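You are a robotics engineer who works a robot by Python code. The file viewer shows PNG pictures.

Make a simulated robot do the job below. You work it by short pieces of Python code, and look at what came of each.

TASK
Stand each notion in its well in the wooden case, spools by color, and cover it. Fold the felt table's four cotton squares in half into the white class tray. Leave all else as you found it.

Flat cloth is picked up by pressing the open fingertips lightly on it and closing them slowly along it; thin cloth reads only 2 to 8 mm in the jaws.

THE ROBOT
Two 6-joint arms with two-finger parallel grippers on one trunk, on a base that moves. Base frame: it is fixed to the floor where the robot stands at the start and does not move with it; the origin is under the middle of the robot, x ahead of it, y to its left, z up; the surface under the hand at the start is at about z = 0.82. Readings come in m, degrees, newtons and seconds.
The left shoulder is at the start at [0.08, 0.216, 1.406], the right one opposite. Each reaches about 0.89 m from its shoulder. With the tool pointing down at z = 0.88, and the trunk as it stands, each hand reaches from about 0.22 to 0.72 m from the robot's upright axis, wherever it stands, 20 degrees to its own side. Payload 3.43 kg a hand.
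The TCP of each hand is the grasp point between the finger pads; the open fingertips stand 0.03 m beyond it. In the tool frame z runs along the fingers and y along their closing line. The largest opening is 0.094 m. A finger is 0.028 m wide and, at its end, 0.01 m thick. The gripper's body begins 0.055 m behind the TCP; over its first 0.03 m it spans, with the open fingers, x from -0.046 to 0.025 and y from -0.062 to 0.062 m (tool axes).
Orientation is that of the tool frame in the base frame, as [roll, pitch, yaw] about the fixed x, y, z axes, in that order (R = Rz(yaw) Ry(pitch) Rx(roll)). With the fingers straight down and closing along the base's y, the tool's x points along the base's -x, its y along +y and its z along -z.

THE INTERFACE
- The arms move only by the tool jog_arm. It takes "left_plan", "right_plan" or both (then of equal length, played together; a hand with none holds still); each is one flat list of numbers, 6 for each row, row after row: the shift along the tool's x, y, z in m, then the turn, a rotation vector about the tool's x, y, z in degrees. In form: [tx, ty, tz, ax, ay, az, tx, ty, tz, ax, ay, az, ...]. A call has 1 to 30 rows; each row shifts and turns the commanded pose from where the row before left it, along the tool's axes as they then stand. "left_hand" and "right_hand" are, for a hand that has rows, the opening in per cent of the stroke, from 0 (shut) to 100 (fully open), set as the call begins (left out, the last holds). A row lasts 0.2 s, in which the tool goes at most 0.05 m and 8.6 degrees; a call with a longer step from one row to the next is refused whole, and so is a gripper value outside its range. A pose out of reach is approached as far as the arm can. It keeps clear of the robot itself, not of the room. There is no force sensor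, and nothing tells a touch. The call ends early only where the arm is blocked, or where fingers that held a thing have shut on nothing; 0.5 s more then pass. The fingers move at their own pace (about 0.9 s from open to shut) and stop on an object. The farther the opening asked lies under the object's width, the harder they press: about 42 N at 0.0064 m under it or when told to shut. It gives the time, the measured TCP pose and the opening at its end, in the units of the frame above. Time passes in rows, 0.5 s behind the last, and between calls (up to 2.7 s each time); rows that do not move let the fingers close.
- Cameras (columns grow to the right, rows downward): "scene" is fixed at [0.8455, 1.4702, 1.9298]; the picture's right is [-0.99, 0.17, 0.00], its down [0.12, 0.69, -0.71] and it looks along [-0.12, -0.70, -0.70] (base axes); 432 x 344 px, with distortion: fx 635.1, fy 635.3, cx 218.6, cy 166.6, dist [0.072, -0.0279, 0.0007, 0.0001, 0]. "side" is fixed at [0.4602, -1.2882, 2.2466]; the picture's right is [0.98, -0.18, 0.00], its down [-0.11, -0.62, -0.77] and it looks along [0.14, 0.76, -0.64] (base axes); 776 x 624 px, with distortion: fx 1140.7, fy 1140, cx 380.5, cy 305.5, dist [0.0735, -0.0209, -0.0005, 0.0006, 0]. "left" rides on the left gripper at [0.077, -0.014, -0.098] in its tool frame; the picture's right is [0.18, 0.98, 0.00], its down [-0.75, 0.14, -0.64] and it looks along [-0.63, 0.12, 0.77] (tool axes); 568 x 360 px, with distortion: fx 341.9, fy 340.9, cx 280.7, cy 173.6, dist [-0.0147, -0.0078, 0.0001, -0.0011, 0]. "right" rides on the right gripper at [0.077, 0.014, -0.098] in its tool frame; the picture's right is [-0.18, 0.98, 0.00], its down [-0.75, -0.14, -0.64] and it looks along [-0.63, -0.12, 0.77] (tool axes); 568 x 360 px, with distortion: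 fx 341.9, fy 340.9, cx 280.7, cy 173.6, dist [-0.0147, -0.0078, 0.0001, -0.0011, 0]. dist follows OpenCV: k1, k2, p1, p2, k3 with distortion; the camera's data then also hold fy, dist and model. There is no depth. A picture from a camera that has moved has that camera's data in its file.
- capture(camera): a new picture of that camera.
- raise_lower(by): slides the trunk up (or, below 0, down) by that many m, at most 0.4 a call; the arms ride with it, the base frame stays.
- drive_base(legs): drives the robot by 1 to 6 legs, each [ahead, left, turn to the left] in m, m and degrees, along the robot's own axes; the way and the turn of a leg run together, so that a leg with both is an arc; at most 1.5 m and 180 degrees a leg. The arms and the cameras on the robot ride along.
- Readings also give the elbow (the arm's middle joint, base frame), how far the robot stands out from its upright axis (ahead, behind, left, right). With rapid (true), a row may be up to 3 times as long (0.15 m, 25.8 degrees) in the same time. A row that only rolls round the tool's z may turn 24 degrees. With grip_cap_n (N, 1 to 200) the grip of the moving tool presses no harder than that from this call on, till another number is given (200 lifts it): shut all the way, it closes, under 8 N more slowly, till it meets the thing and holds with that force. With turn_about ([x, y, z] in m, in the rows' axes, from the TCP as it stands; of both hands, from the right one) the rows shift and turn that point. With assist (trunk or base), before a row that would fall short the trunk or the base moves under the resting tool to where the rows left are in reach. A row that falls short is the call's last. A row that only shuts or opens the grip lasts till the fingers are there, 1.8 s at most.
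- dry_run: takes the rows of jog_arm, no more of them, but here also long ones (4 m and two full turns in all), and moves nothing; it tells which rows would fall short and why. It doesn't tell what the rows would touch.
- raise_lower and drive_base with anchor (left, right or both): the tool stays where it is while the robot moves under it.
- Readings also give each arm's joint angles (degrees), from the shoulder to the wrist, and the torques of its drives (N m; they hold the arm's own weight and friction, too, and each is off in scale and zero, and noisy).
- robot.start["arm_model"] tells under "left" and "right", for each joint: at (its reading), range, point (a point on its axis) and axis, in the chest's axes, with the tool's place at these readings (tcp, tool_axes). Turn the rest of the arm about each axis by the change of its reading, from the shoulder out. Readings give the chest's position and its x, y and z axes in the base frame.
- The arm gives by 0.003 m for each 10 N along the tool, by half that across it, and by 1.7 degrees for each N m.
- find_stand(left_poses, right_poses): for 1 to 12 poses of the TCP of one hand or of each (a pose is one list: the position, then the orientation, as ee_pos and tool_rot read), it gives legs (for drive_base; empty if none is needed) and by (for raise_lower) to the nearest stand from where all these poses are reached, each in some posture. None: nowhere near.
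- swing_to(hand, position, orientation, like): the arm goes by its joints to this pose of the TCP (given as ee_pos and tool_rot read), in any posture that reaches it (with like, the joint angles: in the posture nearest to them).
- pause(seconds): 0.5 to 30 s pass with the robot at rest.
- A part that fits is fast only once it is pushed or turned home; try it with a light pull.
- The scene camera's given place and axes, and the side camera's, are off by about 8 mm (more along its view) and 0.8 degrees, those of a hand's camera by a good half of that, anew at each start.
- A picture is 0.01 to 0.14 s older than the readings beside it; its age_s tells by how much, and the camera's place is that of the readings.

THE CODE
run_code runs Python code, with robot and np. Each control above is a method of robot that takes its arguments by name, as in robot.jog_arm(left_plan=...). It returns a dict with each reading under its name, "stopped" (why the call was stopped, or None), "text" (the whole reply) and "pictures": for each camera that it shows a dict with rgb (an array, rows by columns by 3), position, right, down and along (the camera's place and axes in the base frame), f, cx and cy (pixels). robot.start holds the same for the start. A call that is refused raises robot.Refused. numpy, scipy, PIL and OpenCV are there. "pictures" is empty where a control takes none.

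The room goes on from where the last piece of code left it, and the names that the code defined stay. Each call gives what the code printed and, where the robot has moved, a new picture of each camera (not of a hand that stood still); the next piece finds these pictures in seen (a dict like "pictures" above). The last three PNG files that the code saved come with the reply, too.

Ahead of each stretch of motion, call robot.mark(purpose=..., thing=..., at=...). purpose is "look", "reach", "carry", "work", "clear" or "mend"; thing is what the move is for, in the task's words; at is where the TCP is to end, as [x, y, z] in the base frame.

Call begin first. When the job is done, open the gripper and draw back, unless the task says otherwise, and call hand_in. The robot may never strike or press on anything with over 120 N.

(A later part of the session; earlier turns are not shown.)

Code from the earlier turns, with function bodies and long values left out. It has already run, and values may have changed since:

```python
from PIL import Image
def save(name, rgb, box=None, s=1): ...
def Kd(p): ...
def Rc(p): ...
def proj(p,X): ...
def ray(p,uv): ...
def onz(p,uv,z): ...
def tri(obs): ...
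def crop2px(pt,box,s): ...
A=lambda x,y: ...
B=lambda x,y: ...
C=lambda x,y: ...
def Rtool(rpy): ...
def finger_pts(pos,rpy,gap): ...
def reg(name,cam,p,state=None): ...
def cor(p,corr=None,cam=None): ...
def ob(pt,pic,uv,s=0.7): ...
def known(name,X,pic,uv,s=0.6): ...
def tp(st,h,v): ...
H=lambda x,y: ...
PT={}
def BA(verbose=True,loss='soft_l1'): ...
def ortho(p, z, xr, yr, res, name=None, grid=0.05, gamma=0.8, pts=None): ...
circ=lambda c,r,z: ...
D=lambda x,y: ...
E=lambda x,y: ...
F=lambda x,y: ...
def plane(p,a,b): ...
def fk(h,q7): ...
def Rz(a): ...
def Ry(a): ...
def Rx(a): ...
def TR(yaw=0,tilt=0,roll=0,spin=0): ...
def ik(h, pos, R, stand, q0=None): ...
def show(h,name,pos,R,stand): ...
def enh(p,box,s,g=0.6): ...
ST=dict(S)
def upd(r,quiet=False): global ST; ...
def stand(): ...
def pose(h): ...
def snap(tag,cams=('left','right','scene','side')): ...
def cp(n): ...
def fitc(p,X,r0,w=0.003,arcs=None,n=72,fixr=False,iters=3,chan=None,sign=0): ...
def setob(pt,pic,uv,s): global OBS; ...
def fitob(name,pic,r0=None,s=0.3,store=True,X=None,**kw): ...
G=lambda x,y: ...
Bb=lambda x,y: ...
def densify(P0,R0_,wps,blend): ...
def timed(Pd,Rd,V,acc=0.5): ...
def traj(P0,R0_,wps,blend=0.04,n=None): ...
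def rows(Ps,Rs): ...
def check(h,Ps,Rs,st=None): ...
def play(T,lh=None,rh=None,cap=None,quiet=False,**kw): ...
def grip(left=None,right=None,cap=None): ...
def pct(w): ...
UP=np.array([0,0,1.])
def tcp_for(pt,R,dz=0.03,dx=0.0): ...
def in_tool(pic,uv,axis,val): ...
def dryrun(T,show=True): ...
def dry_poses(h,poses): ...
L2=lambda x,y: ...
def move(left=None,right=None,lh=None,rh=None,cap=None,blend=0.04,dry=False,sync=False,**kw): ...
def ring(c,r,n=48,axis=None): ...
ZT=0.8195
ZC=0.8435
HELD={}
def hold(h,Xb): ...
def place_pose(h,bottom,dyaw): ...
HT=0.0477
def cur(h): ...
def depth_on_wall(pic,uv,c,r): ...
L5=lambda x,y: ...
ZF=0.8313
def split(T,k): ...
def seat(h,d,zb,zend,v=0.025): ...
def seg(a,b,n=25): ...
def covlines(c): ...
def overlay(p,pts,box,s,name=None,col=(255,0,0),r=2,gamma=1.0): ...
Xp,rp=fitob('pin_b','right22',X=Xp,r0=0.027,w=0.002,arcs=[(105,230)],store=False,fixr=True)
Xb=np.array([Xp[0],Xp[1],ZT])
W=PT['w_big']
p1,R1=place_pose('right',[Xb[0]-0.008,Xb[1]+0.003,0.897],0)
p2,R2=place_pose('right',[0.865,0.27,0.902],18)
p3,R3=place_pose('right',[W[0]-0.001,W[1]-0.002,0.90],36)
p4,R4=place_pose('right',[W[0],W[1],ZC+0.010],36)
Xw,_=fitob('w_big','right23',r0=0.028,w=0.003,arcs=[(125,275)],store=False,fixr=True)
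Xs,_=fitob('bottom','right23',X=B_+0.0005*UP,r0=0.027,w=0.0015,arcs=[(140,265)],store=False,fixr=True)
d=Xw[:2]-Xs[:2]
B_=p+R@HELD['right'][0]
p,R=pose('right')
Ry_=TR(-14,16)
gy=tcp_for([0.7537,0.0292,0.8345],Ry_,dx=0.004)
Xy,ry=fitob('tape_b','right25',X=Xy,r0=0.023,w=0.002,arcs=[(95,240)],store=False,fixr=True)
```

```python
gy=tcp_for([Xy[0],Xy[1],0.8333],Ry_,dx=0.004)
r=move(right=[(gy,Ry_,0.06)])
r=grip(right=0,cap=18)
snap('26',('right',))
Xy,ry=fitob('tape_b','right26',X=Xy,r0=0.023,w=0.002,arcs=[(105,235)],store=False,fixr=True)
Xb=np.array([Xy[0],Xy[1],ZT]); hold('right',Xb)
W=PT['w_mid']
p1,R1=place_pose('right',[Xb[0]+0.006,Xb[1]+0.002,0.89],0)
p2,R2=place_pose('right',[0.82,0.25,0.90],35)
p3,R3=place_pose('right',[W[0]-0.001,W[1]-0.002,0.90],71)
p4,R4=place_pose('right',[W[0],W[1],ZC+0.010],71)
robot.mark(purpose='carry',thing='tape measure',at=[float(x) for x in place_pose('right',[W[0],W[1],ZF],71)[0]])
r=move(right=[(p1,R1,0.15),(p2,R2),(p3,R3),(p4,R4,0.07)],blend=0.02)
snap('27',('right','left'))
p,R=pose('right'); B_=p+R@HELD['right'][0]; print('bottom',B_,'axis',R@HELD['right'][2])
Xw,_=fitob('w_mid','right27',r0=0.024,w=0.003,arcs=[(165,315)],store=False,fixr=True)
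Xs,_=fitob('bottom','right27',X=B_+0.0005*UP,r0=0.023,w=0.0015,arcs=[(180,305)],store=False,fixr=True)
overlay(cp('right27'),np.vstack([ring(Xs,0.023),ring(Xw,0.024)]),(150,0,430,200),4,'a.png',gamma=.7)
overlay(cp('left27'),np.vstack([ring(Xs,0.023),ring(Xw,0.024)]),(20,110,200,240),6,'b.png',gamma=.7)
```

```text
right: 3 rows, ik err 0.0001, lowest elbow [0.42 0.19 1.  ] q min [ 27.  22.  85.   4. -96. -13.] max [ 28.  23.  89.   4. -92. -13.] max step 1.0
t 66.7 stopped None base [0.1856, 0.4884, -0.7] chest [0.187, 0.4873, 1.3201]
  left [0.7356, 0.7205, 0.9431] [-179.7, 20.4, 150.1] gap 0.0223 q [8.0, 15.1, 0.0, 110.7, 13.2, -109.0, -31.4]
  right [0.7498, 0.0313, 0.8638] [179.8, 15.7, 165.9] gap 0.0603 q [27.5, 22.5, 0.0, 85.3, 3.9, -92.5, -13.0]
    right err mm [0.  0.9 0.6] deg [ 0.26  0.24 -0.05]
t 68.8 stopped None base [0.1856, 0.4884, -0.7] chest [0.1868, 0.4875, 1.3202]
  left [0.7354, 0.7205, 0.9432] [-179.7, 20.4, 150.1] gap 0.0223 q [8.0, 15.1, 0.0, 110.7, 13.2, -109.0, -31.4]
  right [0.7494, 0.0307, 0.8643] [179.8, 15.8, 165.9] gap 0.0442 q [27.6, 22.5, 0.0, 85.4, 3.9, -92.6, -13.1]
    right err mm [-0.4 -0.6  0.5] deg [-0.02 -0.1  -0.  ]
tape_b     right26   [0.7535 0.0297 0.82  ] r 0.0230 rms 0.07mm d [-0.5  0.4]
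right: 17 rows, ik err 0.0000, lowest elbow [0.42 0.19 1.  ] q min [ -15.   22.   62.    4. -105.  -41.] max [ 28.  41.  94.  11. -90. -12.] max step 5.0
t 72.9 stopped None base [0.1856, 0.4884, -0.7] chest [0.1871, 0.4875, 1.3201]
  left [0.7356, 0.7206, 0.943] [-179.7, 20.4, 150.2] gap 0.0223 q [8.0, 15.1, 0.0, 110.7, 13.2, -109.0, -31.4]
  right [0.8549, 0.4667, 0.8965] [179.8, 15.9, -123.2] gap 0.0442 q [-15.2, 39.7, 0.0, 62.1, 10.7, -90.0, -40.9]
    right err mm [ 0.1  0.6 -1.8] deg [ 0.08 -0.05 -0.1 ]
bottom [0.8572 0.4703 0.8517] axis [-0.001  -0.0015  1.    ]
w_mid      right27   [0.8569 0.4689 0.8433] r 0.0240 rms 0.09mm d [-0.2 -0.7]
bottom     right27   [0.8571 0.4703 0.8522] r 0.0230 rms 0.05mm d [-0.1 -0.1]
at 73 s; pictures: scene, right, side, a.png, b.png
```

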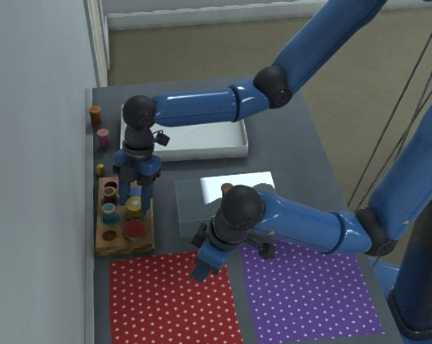

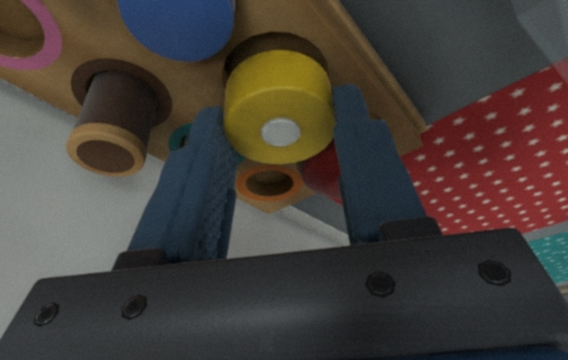

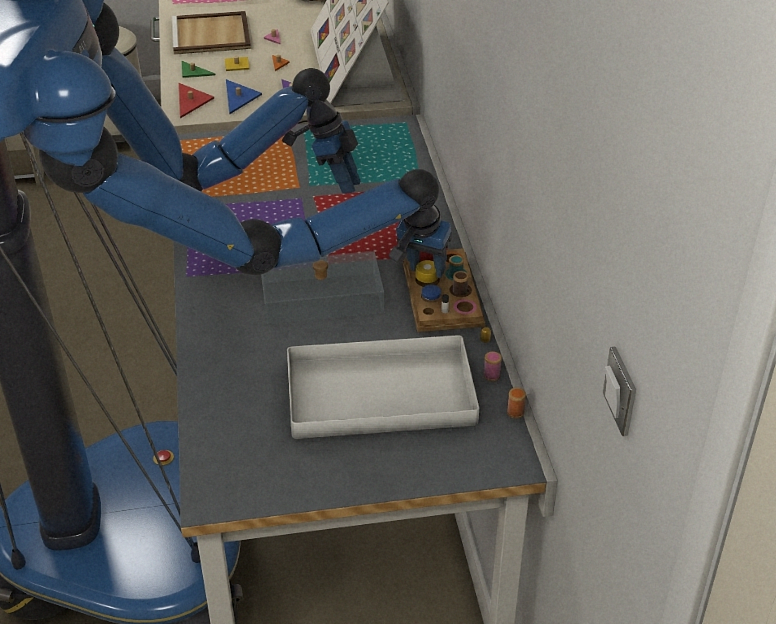

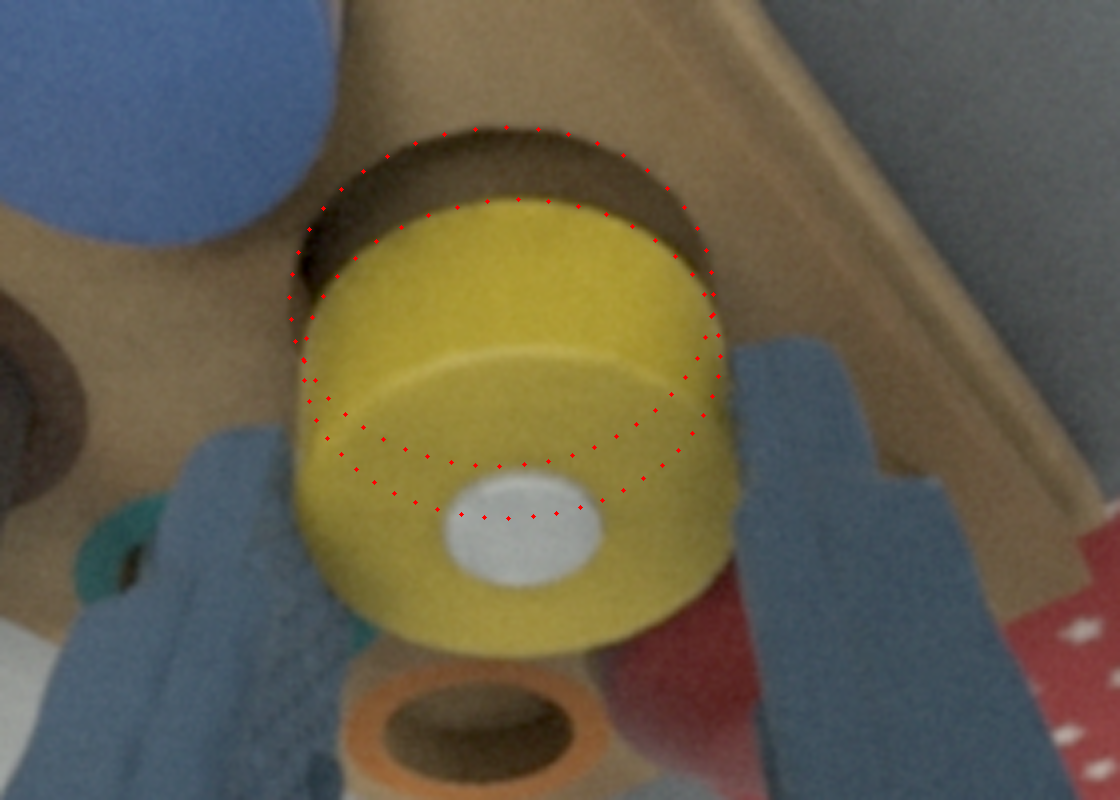

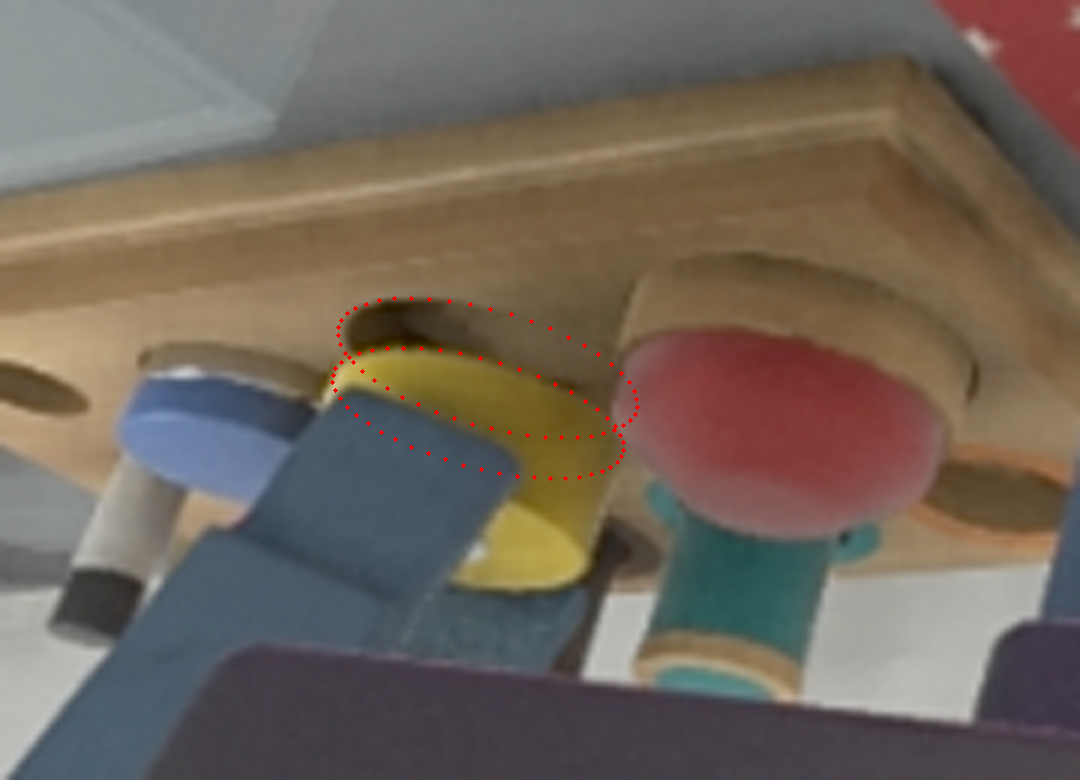

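```python
r=seat('right',[-0.0001,-0.0012],B_[2],0.8336)
snap('28',('right','left'))
p,R=pose('right'); B_=p+R@HELD['right'][0]; print('bottom',B_,ST['right_joint torques'])
i1=overlay(cp('right27'),None,(200,10,370,180),4,gamma=.7); i2=overlay(cp('right28'),ring(W,0.024),(200,10,370,180),4,gamma=.7)
Image.fromarray(np.hstack([i1,i2])).save('a.png')
```

```text
right: 4 rows, ik err 0.0000, lowest elbow [0.52 0.34 1.06] q min [-15.  39.  59.  11. -90. -42.] max [-15.  40.  62.  11. -87. -41.] max step 1.0
t 74.8 stopped None base [0.1856, 0.4884, -0.7] chest [0.1871, 0.4874, 1.3201]
  left [0.7356, 0.7205, 0.943] [-179.7, 20.4, 150.1] gap 0.0223 q [8.0, 15.1, 0.0, 110.7, 13.2, -109.0, -31.4]
  right [0.8548, 0.4656, 0.8789] [179.8, 15.9, -123.2] gap 0.0442 q [-15.1, 39.4, 0.0, 59.5, 10.7, -87.2, -41.5]
    right err mm [0.  0.1 0.5] deg [ 0. -0.  0.]
bottom [0.8571 0.4692 0.8341] [-0.05, 20.6, 0.24, 6.4, 0.16, 0.13, 0.1]
at 75 s; pictures: scene, right, side, a.png
```

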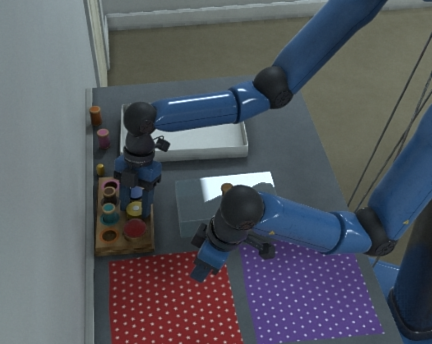

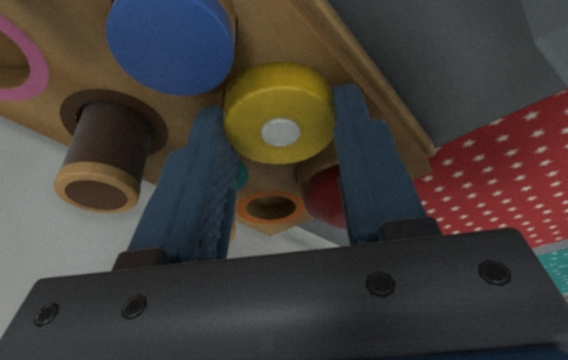

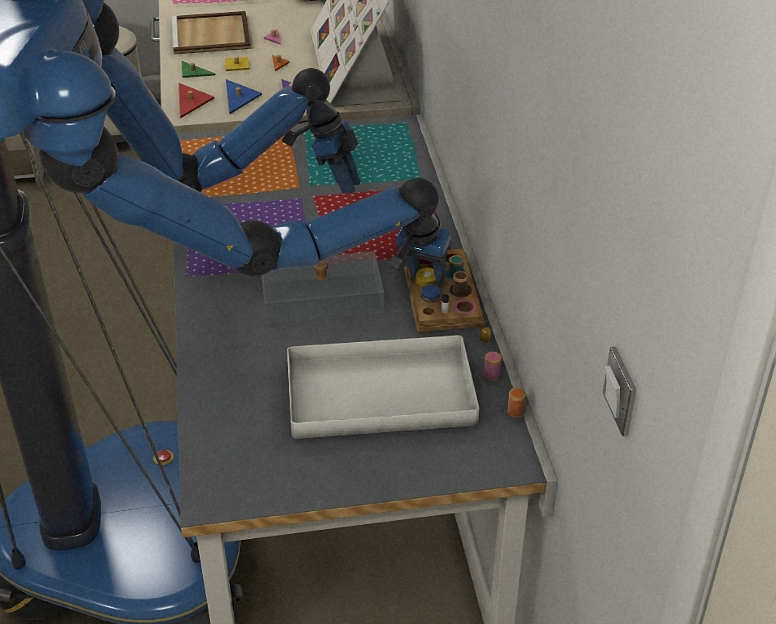

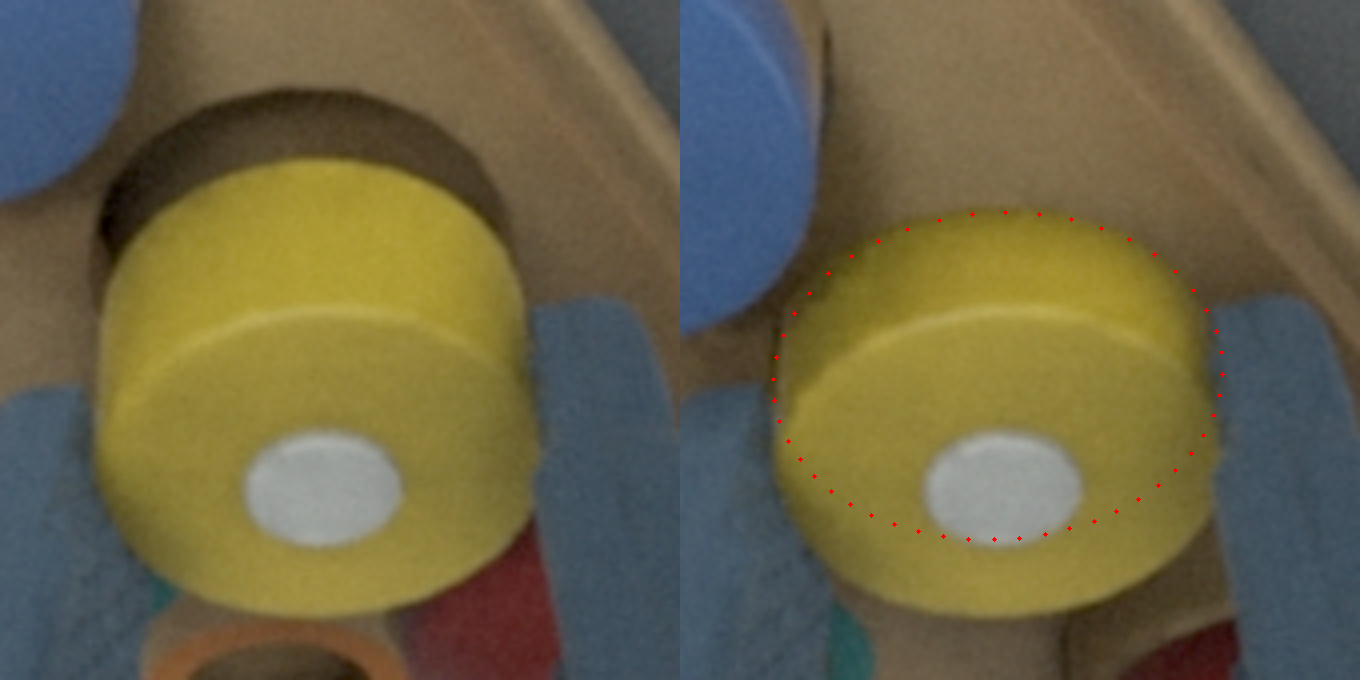

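```python
p,R=pose('right')
robot.mark(purpose='clear',thing='tape measure',at=[float(x) for x in p+0.05*UP])
r=grip(right=pct(0.051))
r=move(right=[(p+np.array([-0.001,-0.002,0.052]),R,0.15)],quiet=True)
Th=PT['thimble_top']
Rh=TR(-3,24); gh=tcp_for([Th[0],Th[1],0.8323],Rh,dx=0.006)
robot.mark(purpose='reach',thing='thimble',at=[float(x) for x in gh])
r=move(right=[(gh+0.07*UP+np.array([-0.008,0,0]),Rh),(gh+0.022*UP,Rh,0.08)],blend=0.02,rh=pct(0.032))
snap('29',('right','left'))
Xh,rh_=fitob('thim_b','right29',X=[Th[0],Th[1],ZT+0.0003],r0=0.0093,w=0.003,arcs=[(100,255)],store=False)
overlay(cp('right29'),np.vstack([ring(Xh,rh_,24),ring(Xh+0.02*UP,rh_,24)]),(170,0,420,170),5,'a.png',gamma=.7)
```

```text
t 75.8 stopped None base [0.1856, 0.4884, -0.7] chest [0.1871, 0.4874, 1.3201]
  left [0.7356, 0.7205, 0.9431] [-179.7, 20.4, 150.1] gap 0.0223 q [8.0, 15.1, 0.0, 110.7, 13.2, -109.0, -31.4]
  right [0.8551, 0.4656, 0.8796] [179.8, 15.9, -123.2] gap 0.0511 q [-15.1, 39.5, 0.0, 59.5, 10.7, -87.3, -41.5]
    right err mm [0.3 0.  0.7] deg [0. 0. 0.]
right: 3 rows, ik err 0.0000, lowest elbow [0.52 0.34 1.06] q min [-15.  39.  59.  11. -96. -42.] max [-15.  40.  67.  11. -87. -40.] max step 4.0
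    right err mm [ 0.  -0.4 -1. ] deg [-0.08  0.05  0.  ]
right: 13 rows, ik err 0.0001, lowest elbow [0.51 0.3  1.06] q min [-15.  38.  58.  -3. -96. -40.] max [ -4.  40.  71.  11. -74.   6.] max step 6.0
t 79.8 stopped None base [0.1856, 0.4884, -0.7] chest [0.1872, 0.4873, 1.3201]
  left [0.7357, 0.7205, 0.943] [-179.7, 20.4, 150.1] gap 0.0223 q [8.0, 15.1, 0.0, 110.7, 13.2, -109.0, -31.4]
  right [0.9277, 0.2999, 0.8849] [-179.8, 23.8, 177.3] gap 0.0322 q [-3.6, 39.8, 0.0, 58.1, -2.7, -74.3, 6.2]
    right err mm [0.5 0.3 0.8] deg [-0.17  0.21  0.22]
thim_b     right29   [0.9345 0.2996 0.8198] r 0.0091 rms 0.11mm d [0.7 0.4]
at 80 s; pictures: scene, right, side, a.png
```

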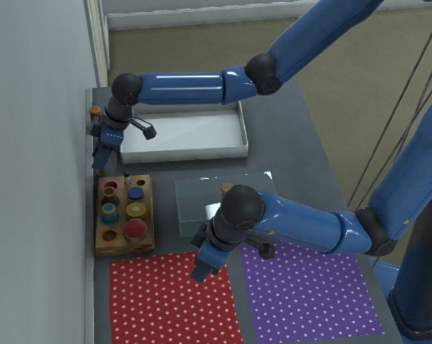

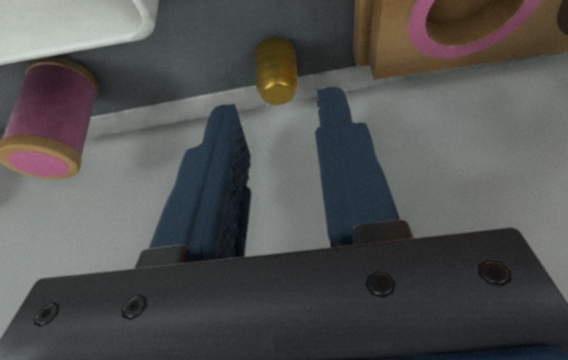

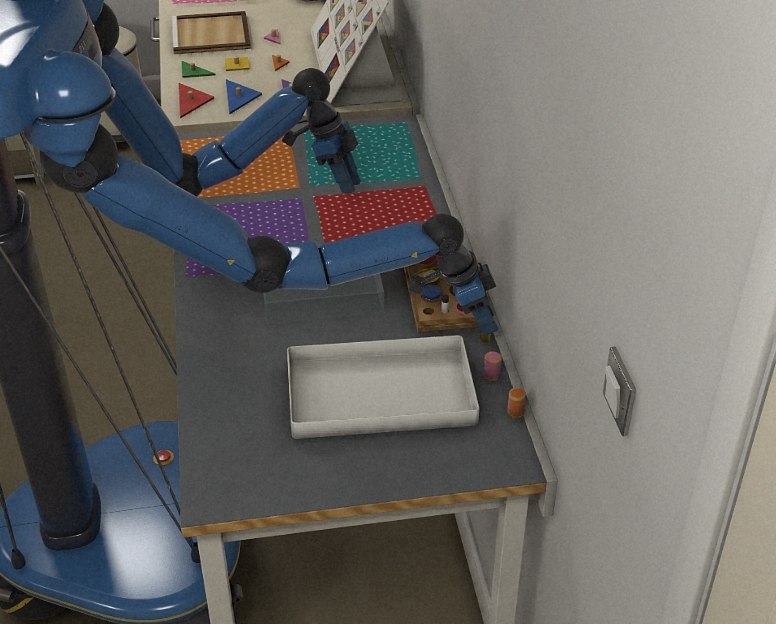

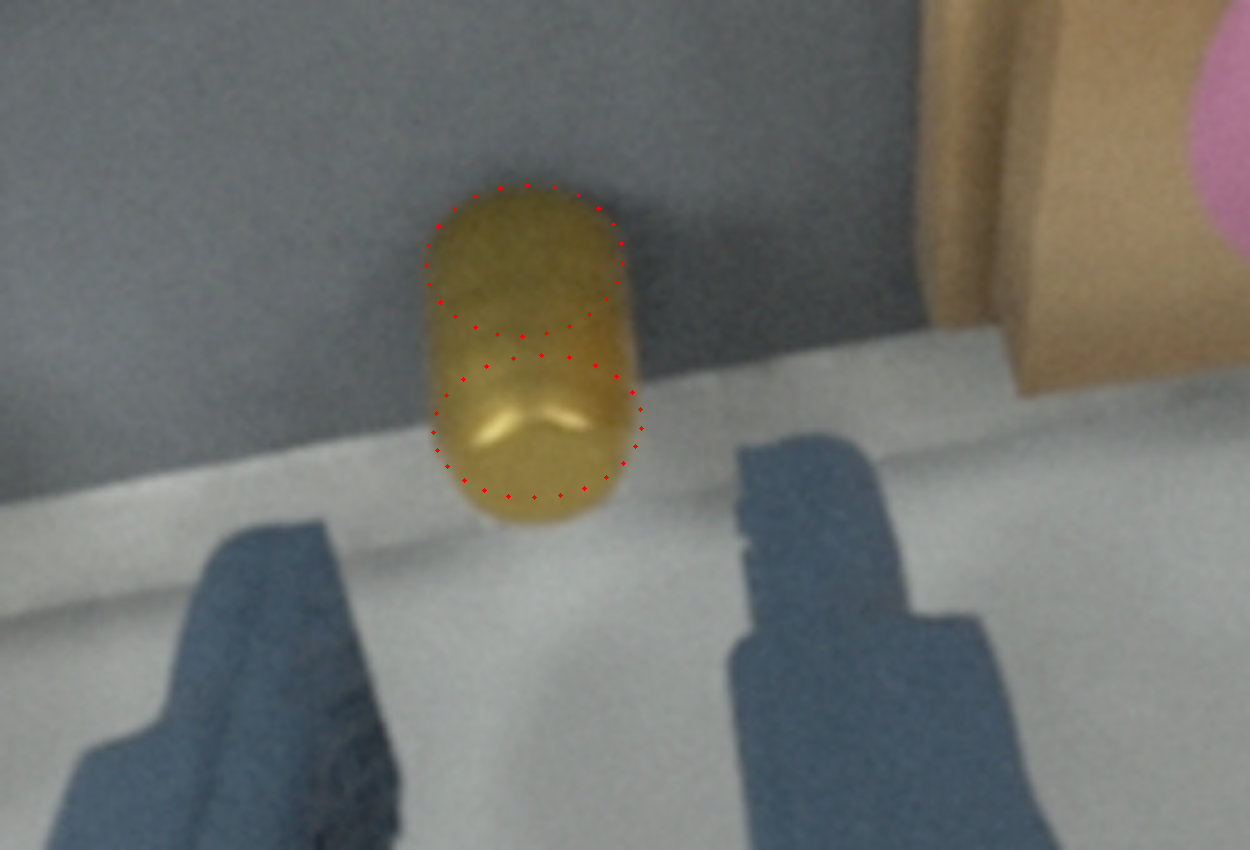

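```python
gh=tcp_for([Xh[0],Xh[1],0.8320],Rh,dx=0.006)
r=move(right=[(gh,Rh,0.05)])
r=grip(right=0,cap=12)
snap('30',('right',))
Xh,rh_=fitob('thim_b','right30',X=Xh,r0=0.0092,w=0.002,arcs=[(110,250)],store=False,fixr=True)
Xb=np.array([Xh[0],Xh[1],ZT]); hold('right',Xb)
W=PT['w_thim']
p1,R1=place_pose('right',[Xb[0]-0.004,Xb[1],0.893],0)
p3,R3=place_pose('right',[W[0]+0.001,W[1]-0.002,0.893],-15)
p4,R4=place_pose('right',[W[0],W[1],ZC+0.011],-15)
robot.mark(purpose='carry',thing='thimble',at=[float(x) for x in place_pose('right',[W[0],W[1],ZF],-15)[0]])
r=move(right=[(p1,R1,0.15),(p3,R3),(p4,R4,0.07)],blend=0.025)
snap('31',('right','left'))
p,R=pose('right'); B_=p+R@HELD['right'][0]; print('bottom',B_,'axis',R@HELD['right'][2])
Xw,_=fitob('w_thim','right31',r0=0.0103,w=0.003,arcs=[(80,250)],store=False,fixr=True)
Xs,_=fitob('bottom','right31',X=B_+0.0003*UP,r0=0.0092,w=0.0012,arcs=[(100,230)],store=False,fixr=True)
i1=overlay(cp('right30'),ring(Xh,0.0092,24),(220,0,340,160),5,gamma=.7); i2=overlay(cp('right31'),np.vstack([ring(Xs,0.0092,24),ring(Xw,0.0103,24)]),(200,0,360,160),5,gamma=.7)
Image.fromarray(np.hstack([i1,i2])).save('a.png')
```

```text
right: 3 rows, ik err 0.0000, lowest elbow [0.53 0.29 1.07] q min [ -4.  40.  54.  -3. -74.   6.] max [ -4.  40.  58.  -3. -70.   7.] max step 2.0
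t 80.9 stopped None base [0.1856, 0.4884, -0.7] chest [0.1871, 0.4874, 1.3201]
  left [0.7357, 0.7205, 0.943] [-179.7, 20.4, 150.1] gap 0.0223 q [8.0, 15.1, 0.0, 110.7, 13.2, -109.0, -31.4]
  right [0.9279, 0.2998, 0.8615] [-179.7, 24.4, 176.9] gap 0.0322 q [-3.7, 39.6, 0.0, 54.2, -3.1, -69.6, 7.0]
    right err mm [ 0.1 -0.2 -0.3] deg [-0.29 -0.38 -0.22]
t 82.4 stopped None base [0.1856, 0.4884, -0.7] chest [0.1871, 0.4874, 1.3201]
  left [0.7356, 0.7205, 0.943] [-179.7, 20.4, 150.1] gap 0.0223 q [8.0, 15.1, 0.0, 110.7, 13.2, -109.0, -31.4]
  right [0.9279, 0.2997, 0.8619] [179.7, 24.3, 176.7] gap 0.0177 q [-3.5, 39.6, 0.0, 54.3, -2.5, -69.7, 6.8]
    right err mm [ 0.  -0.1  0.4] deg [0.55 0.07 0.05]
thim_b     right30   [0.9356 0.2994 0.8198] r 0.0092 rms 0.08mm d [ 1.1 -0.3]
right: 9 rows, ik err 0.0000, lowest elbow [0.45 0.32 1.01] q min [-15.  26.  54. -13. -94.   6.] max [ -4.  40.  87.  -2. -70.  31.] max step 8.0
t 84.6 stopped None base [0.1856, 0.4884, -0.7] chest [0.187, 0.4874, 1.3201]
  left [0.7356, 0.7205, 0.9431] [-179.7, 20.4, 150.1] gap 0.0223 q [8.0, 15.1, 0.0, 110.7, 13.2, -109.0, -31.4]
  right [0.8315, 0.3759, 0.8962] [-179.9, 24.1, 161.8] gap 0.0177 q [-15.4, 26.1, 0.0, 83.7, -13.0, -89.4, 31.1]
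    right err mm [-0.3 -0.2 -0.7] deg [-0.28  0.3  -0.06]
bottom [0.8386 0.3734 0.8538] axis [0.0053 0.005  1.    ]
w_thim     right31   [0.839  0.3733 0.8433] r 0.0103 rms 0.11mm d [-0.1 -0.5]
bottom     right31   [0.8385 0.3736 0.8541] r 0.0092 rms 0.09mm d [-0.2  0.3]
at 85 s; pictures: scene, right, side, a.png
```

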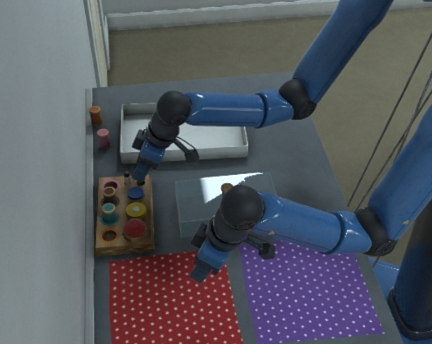

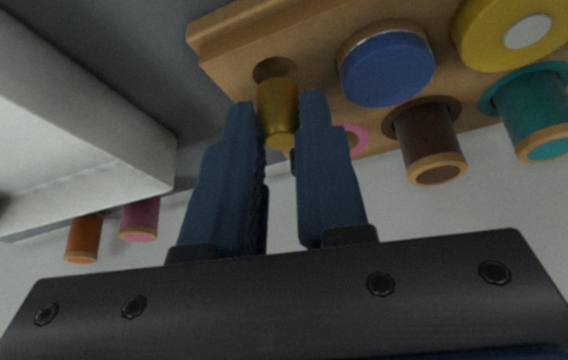

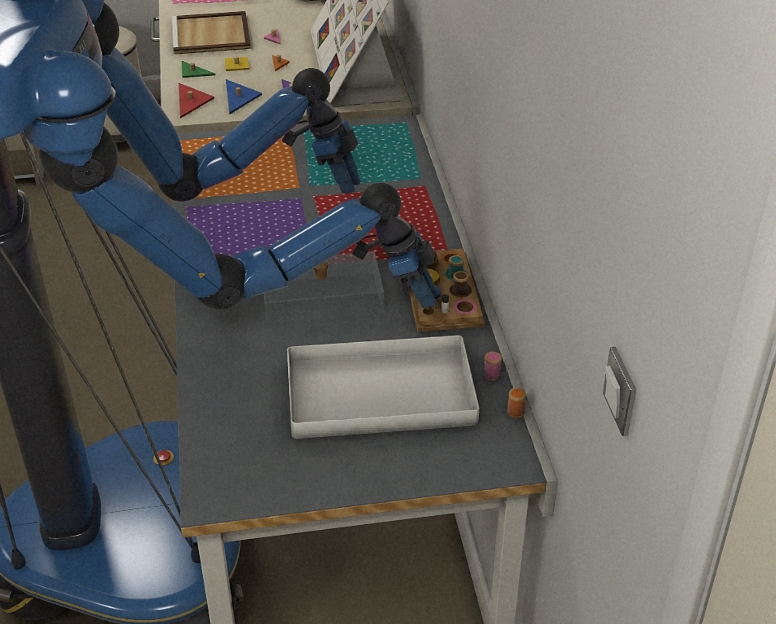

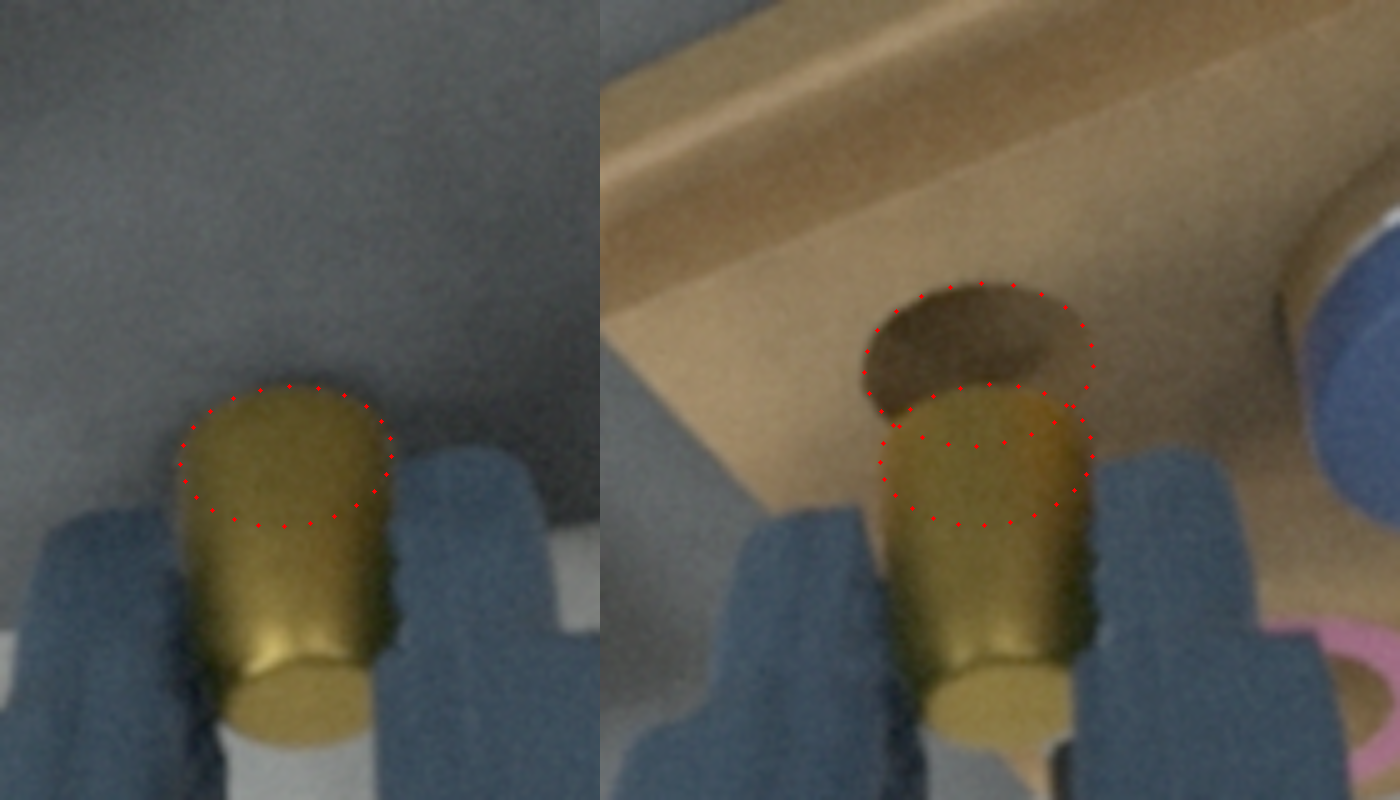

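```python
r=seat('right',[0.0004,-0.0003],B_[2],0.8353)
snap('32',('right',))
p,R=pose('right'); B_=p+R@HELD['right'][0]; print('bottom',B_,ST['right_joint torques'])
i1=overlay(cp('right31'),None,(220,30,340,170),5,gamma=.7); i2=overlay(cp('right32'),ring(W,0.0103,24),(200,30,380,170),5,gamma=.7)
Image.fromarray(np.hstack([i1,i2])).save('a.png')
```

```text
right: 5 rows, ik err 0.0000, lowest elbow [0.45 0.32 1.01] q min [-15.  26.  81. -13. -89.  31.] max [-15.  26.  84. -13. -86.  32.] max step 1.0
t 85.8 stopped None base [0.1856, 0.4884, -0.7] chest [0.1871, 0.4874, 1.3201]
  left [0.7356, 0.7205, 0.9431] [-179.7, 20.4, 150.1] gap 0.0223 q [8.0, 15.1, 0.0, 110.7, 13.2, -109.0, -31.4]
  right [0.8319, 0.3763, 0.8783] [-179.9, 24.1, 161.9] gap 0.0177 q [-15.5, 25.5, 0.0, 81.3, -13.0, -86.5, 31.7]
    right err mm [0.  0.7 0.6] deg [0.  0.  0.1]
bottom [0.839  0.3738 0.8359] [-0.36, 16.48, -0.06, 6.47, -0.3, 0.48, 0.16]
at 86 s; pictures: scene, right, side, a.png
```

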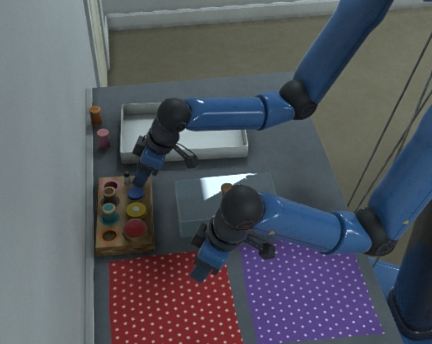

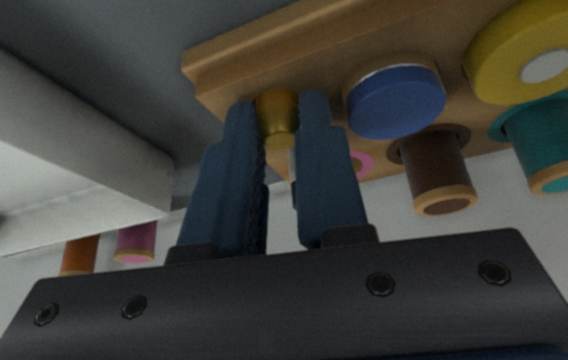

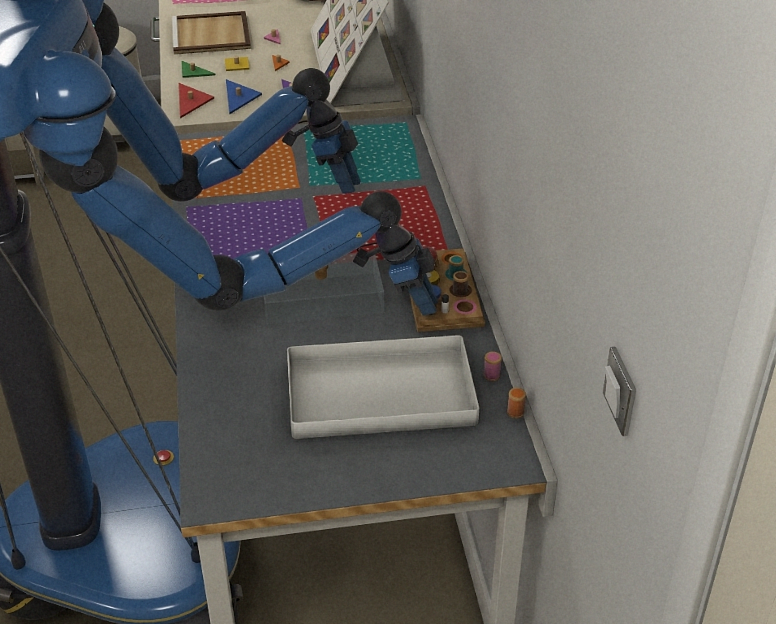

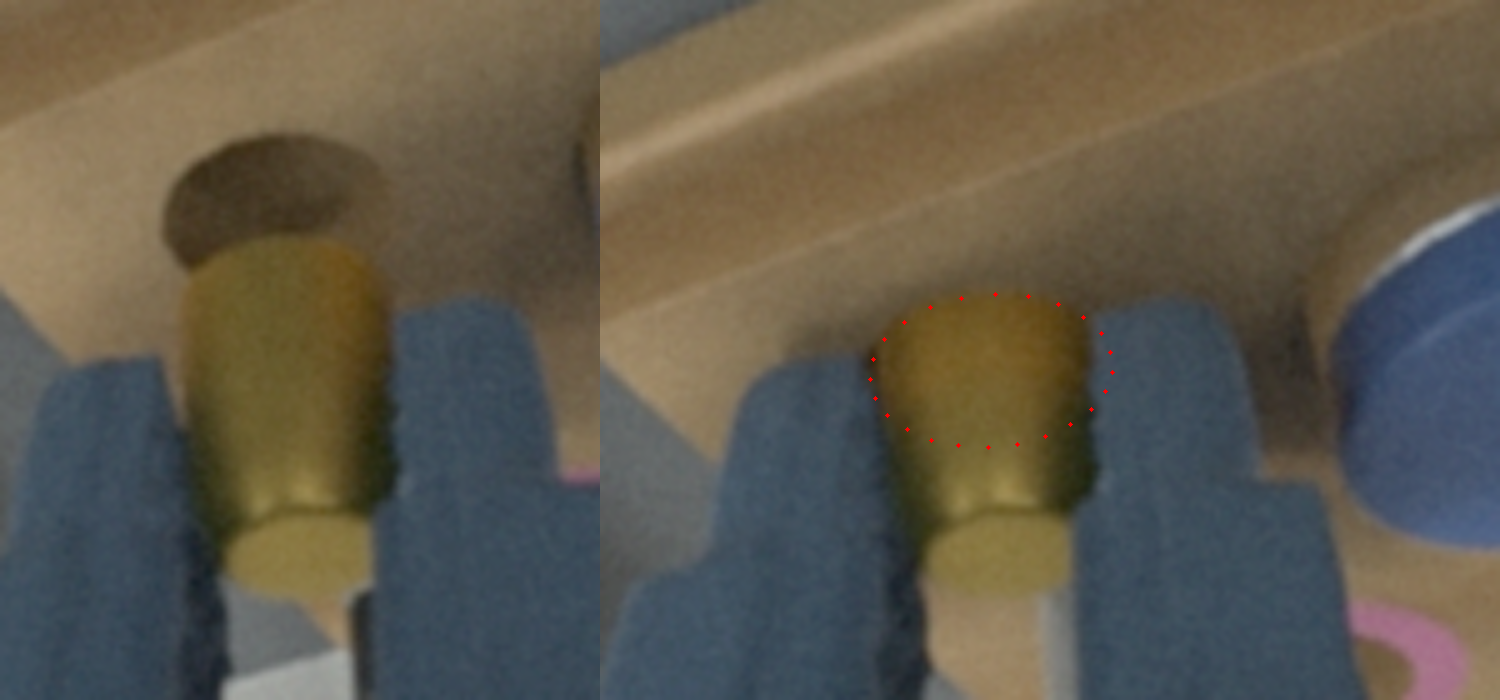

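```python
p,R=pose('right')
robot.mark(purpose='clear',thing='thimble',at=[float(x) for x in p+0.045*UP])
r=grip(right=pct(0.0235))
r=move(right=[(p+np.array([-0.004,0.0,0.047]),R,0.15)],quiet=True)
K=np.array([0.9213,0.1984,0.8673])
Rk=TR(-4,25); gk=tcp_for([K[0],K[1],0.851],Rk)
robot.mark(purpose='reach',thing='pink spool',at=[float(x) for x in gk])
r=move(right=[(gk+0.048*UP,Rk),(gk,Rk,0.07)],blend=0.018,rh=pct(0.046))
snap('33',('right',))
X,_=fitob('pink_top','right33',r0=0.011,w=0.003,store=False)
p,R=pose('right'); print('top in tool',R.T@(X-p))
```

```text
t 86.6 stopped None base [0.1856, 0.4884, -0.7] chest [0.1871, 0.4874, 1.3201]
  left [0.7356, 0.7205, 0.9431] [-179.7, 20.4, 150.1] gap 0.0223 q [8.0, 15.1, 0.0, 110.7, 13.2, -109.0, -31.4]
  right [0.8321, 0.3763, 0.8779] [-179.9, 24.0, 161.9] gap 0.0237 q [-15.5, 25.6, 0.0, 81.2, -13.0, -86.4, 31.7]
    right err mm [ 0.2  0.  -0.4] deg [0.03 0.1  0.  ]
right: 3 rows, ik err 0.0000, lowest elbow [0.45 0.32 1.01] q min [-16.  26.  81. -13. -94.  30.] max [-15.  27.  88. -13. -86.  32.] max step 4.0
    right err mm [-0.7 -0.5  0.4] deg [-0.04 -0.41  0.04]
right: 10 rows, ik err 0.0000, lowest elbow [0.45 0.32 1.01] q min [-16.  26.  64. -13. -94.  -3.] max [  6.  36.  88.   1. -75.  30.] max step 7.0
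t 90.1 stopped None base [0.1856, 0.4884, -0.7] chest [0.1871, 0.4874, 1.3201]
  left [0.7357, 0.7205, 0.943] [-179.7, 20.4, 150.1] gap 0.0223 q [8.0, 15.1, 0.0, 110.7, 13.2, -109.0, -31.4]
  right [0.9089, 0.1988, 0.8768] [179.9, 24.7, 176.0] gap 0.0458 q [6.5, 35.9, 0.0, 63.5, 1.3, -74.7, -2.9]
    right err mm [ 0.2 -0.5 -1.4] deg [0.11 0.29 0.04]
pink_top   right33   [0.9226 0.1981 0.8673] r 0.0128 rms 0.48mm d [ 1.8 -0.3]
top in tool [-0.0085  0.0002  0.0143]
at 90 s; pictures: scene, right, side
```

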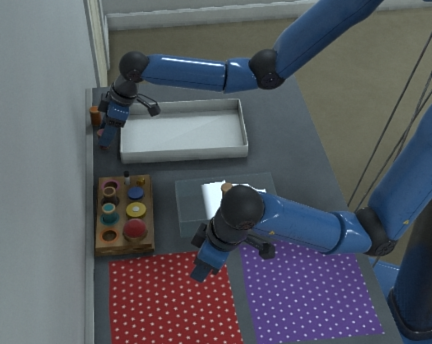

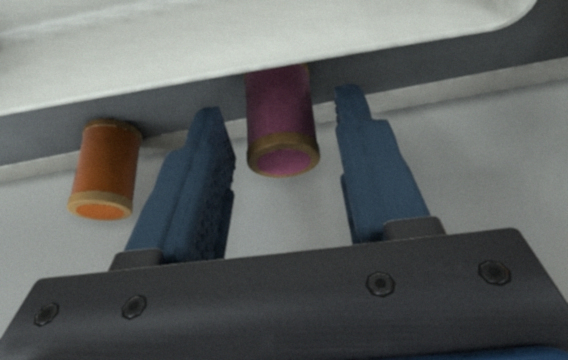

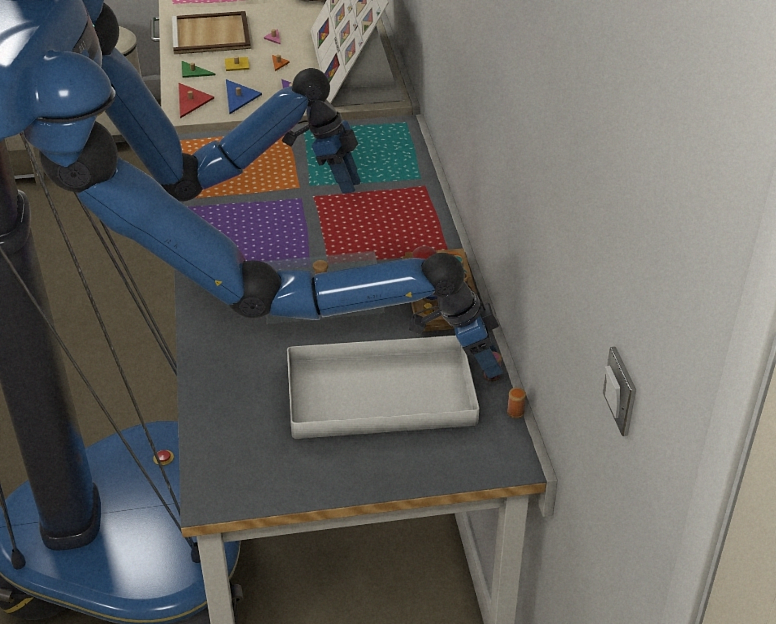

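```python
r=grip(right=0,cap=15)
snap('34',('right',))
X,_=fitob('pink_top','right34',X=K,r0=0.011,w=0.002,store=False,fixr=True,chan=(0,-1,1.0))
Xb=np.array([X[0],X[1],ZT]); hold('right',Xb)
W=PT['w_pink']
p1,R1=place_pose('right',[Xb[0]-0.002,Xb[1]+0.002,0.875],0)
p3,R3=place_pose('right',[W[0],W[1]-0.004,0.878],6)
p4,R4=place_pose('right',[W[0],W[1],ZC+0.011],6)
robot.mark(purpose='carry',thing='pink spool',at=[float(x) for x in place_pose('right',[W[0],W[1],ZF],6)[0]])
r=move(right=[(p1,R1,0.15),(p3,R3),(p4,R4,0.07)],blend=0.02)
snap('35',('right','left','side'))
p,R=pose('right'); B_=p+R@HELD['right'][0]; print('bottom',B_,'axis',R@HELD['right'][2])
Xw,_=fitob('w_pink','right35',r0=0.0221,w=0.003,arcs=[(75,150),(215,295)],store=False,fixr=True)
Xs,_=fitob('bottom','right35',X=B_+0.001*UP,r0=0.015,w=0.002,arcs=[(110,255)],store=False,fixr=True)
i1=overlay(cp('right34'),ring(X,0.011,24),(220,0,340,190),5,gamma=.7); i2=overlay(cp('right35'),np.vstack([ring(Xs,0.015,36),ring(Xw,0.016,36),ring(Xw,0.0221),ring(B_+HT*UP,0.011,24)]),(200,0,360,190),5,gamma=.7)
Image.fromarray(np.hstack([i1,i2])).save('a.png')
```

```text
t 91.9 stopped None base [0.1856, 0.4884, -0.7] chest [0.1869, 0.4874, 1.3201]
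  left [0.7355, 0.7205, 0.9431] [-179.7, 20.4, 150.1] gap 0.0223 q [8.0, 15.1, 0.0, 110.7, 13.2, -109.0, -31.4]
  right [0.9088, 0.199, 0.8779] [179.9, 24.7, 176.0] gap 0.029 q [6.5, 35.9, 0.0, 63.6, 1.3, -74.9, -2.9]
    right err mm [-0.1  0.2  1.1] deg [0. 0. 0.]
pink_top   right34   [0.9217 0.1983 0.8673] r 0.0110 rms 0.23mm d [ 0.4 -0.1]
right: 9 rows, ik err 0.0000, lowest elbow [0.51 0.29 1.05] q min [-11.  36.  64.  -3. -85.  -3.] max [  6.  36.  75.   1. -75.   8.] max step 4.0
t 94.1 stopped None base [0.1856, 0.4884, -0.7] chest [0.1872, 0.4873, 1.3201]
  left [0.7357, 0.7204, 0.943] [-179.7, 20.4, 150.1] gap 0.0223 q [8.0, 15.1, 0.0, 110.7, 13.2, -109.0, -31.4]
  right [0.8983, 0.3735, 0.9116] [179.7, 24.8, -178.3] gap 0.029 q [-10.6, 35.4, 0.0, 70.6, -3.3, -81.4, 8.3]
    right err mm [-0.1 -0.1 -1.3] deg [ 0.18 -0.09 -0.22]
bottom [0.9113 0.3743 0.8532] axis [-0.0016 -0.0032  1.    ]
w_pink     right35   [0.9116 0.3739 0.8433] r 0.0221 rms 0.29mm d [ 0.3 -0.3]
bottom     right35   [0.9114 0.3742 0.8542] r 0.0150 rms 0.13mm d [ 0.1 -0. ]
at 94 s; pictures: scene, right, side, a.png
```

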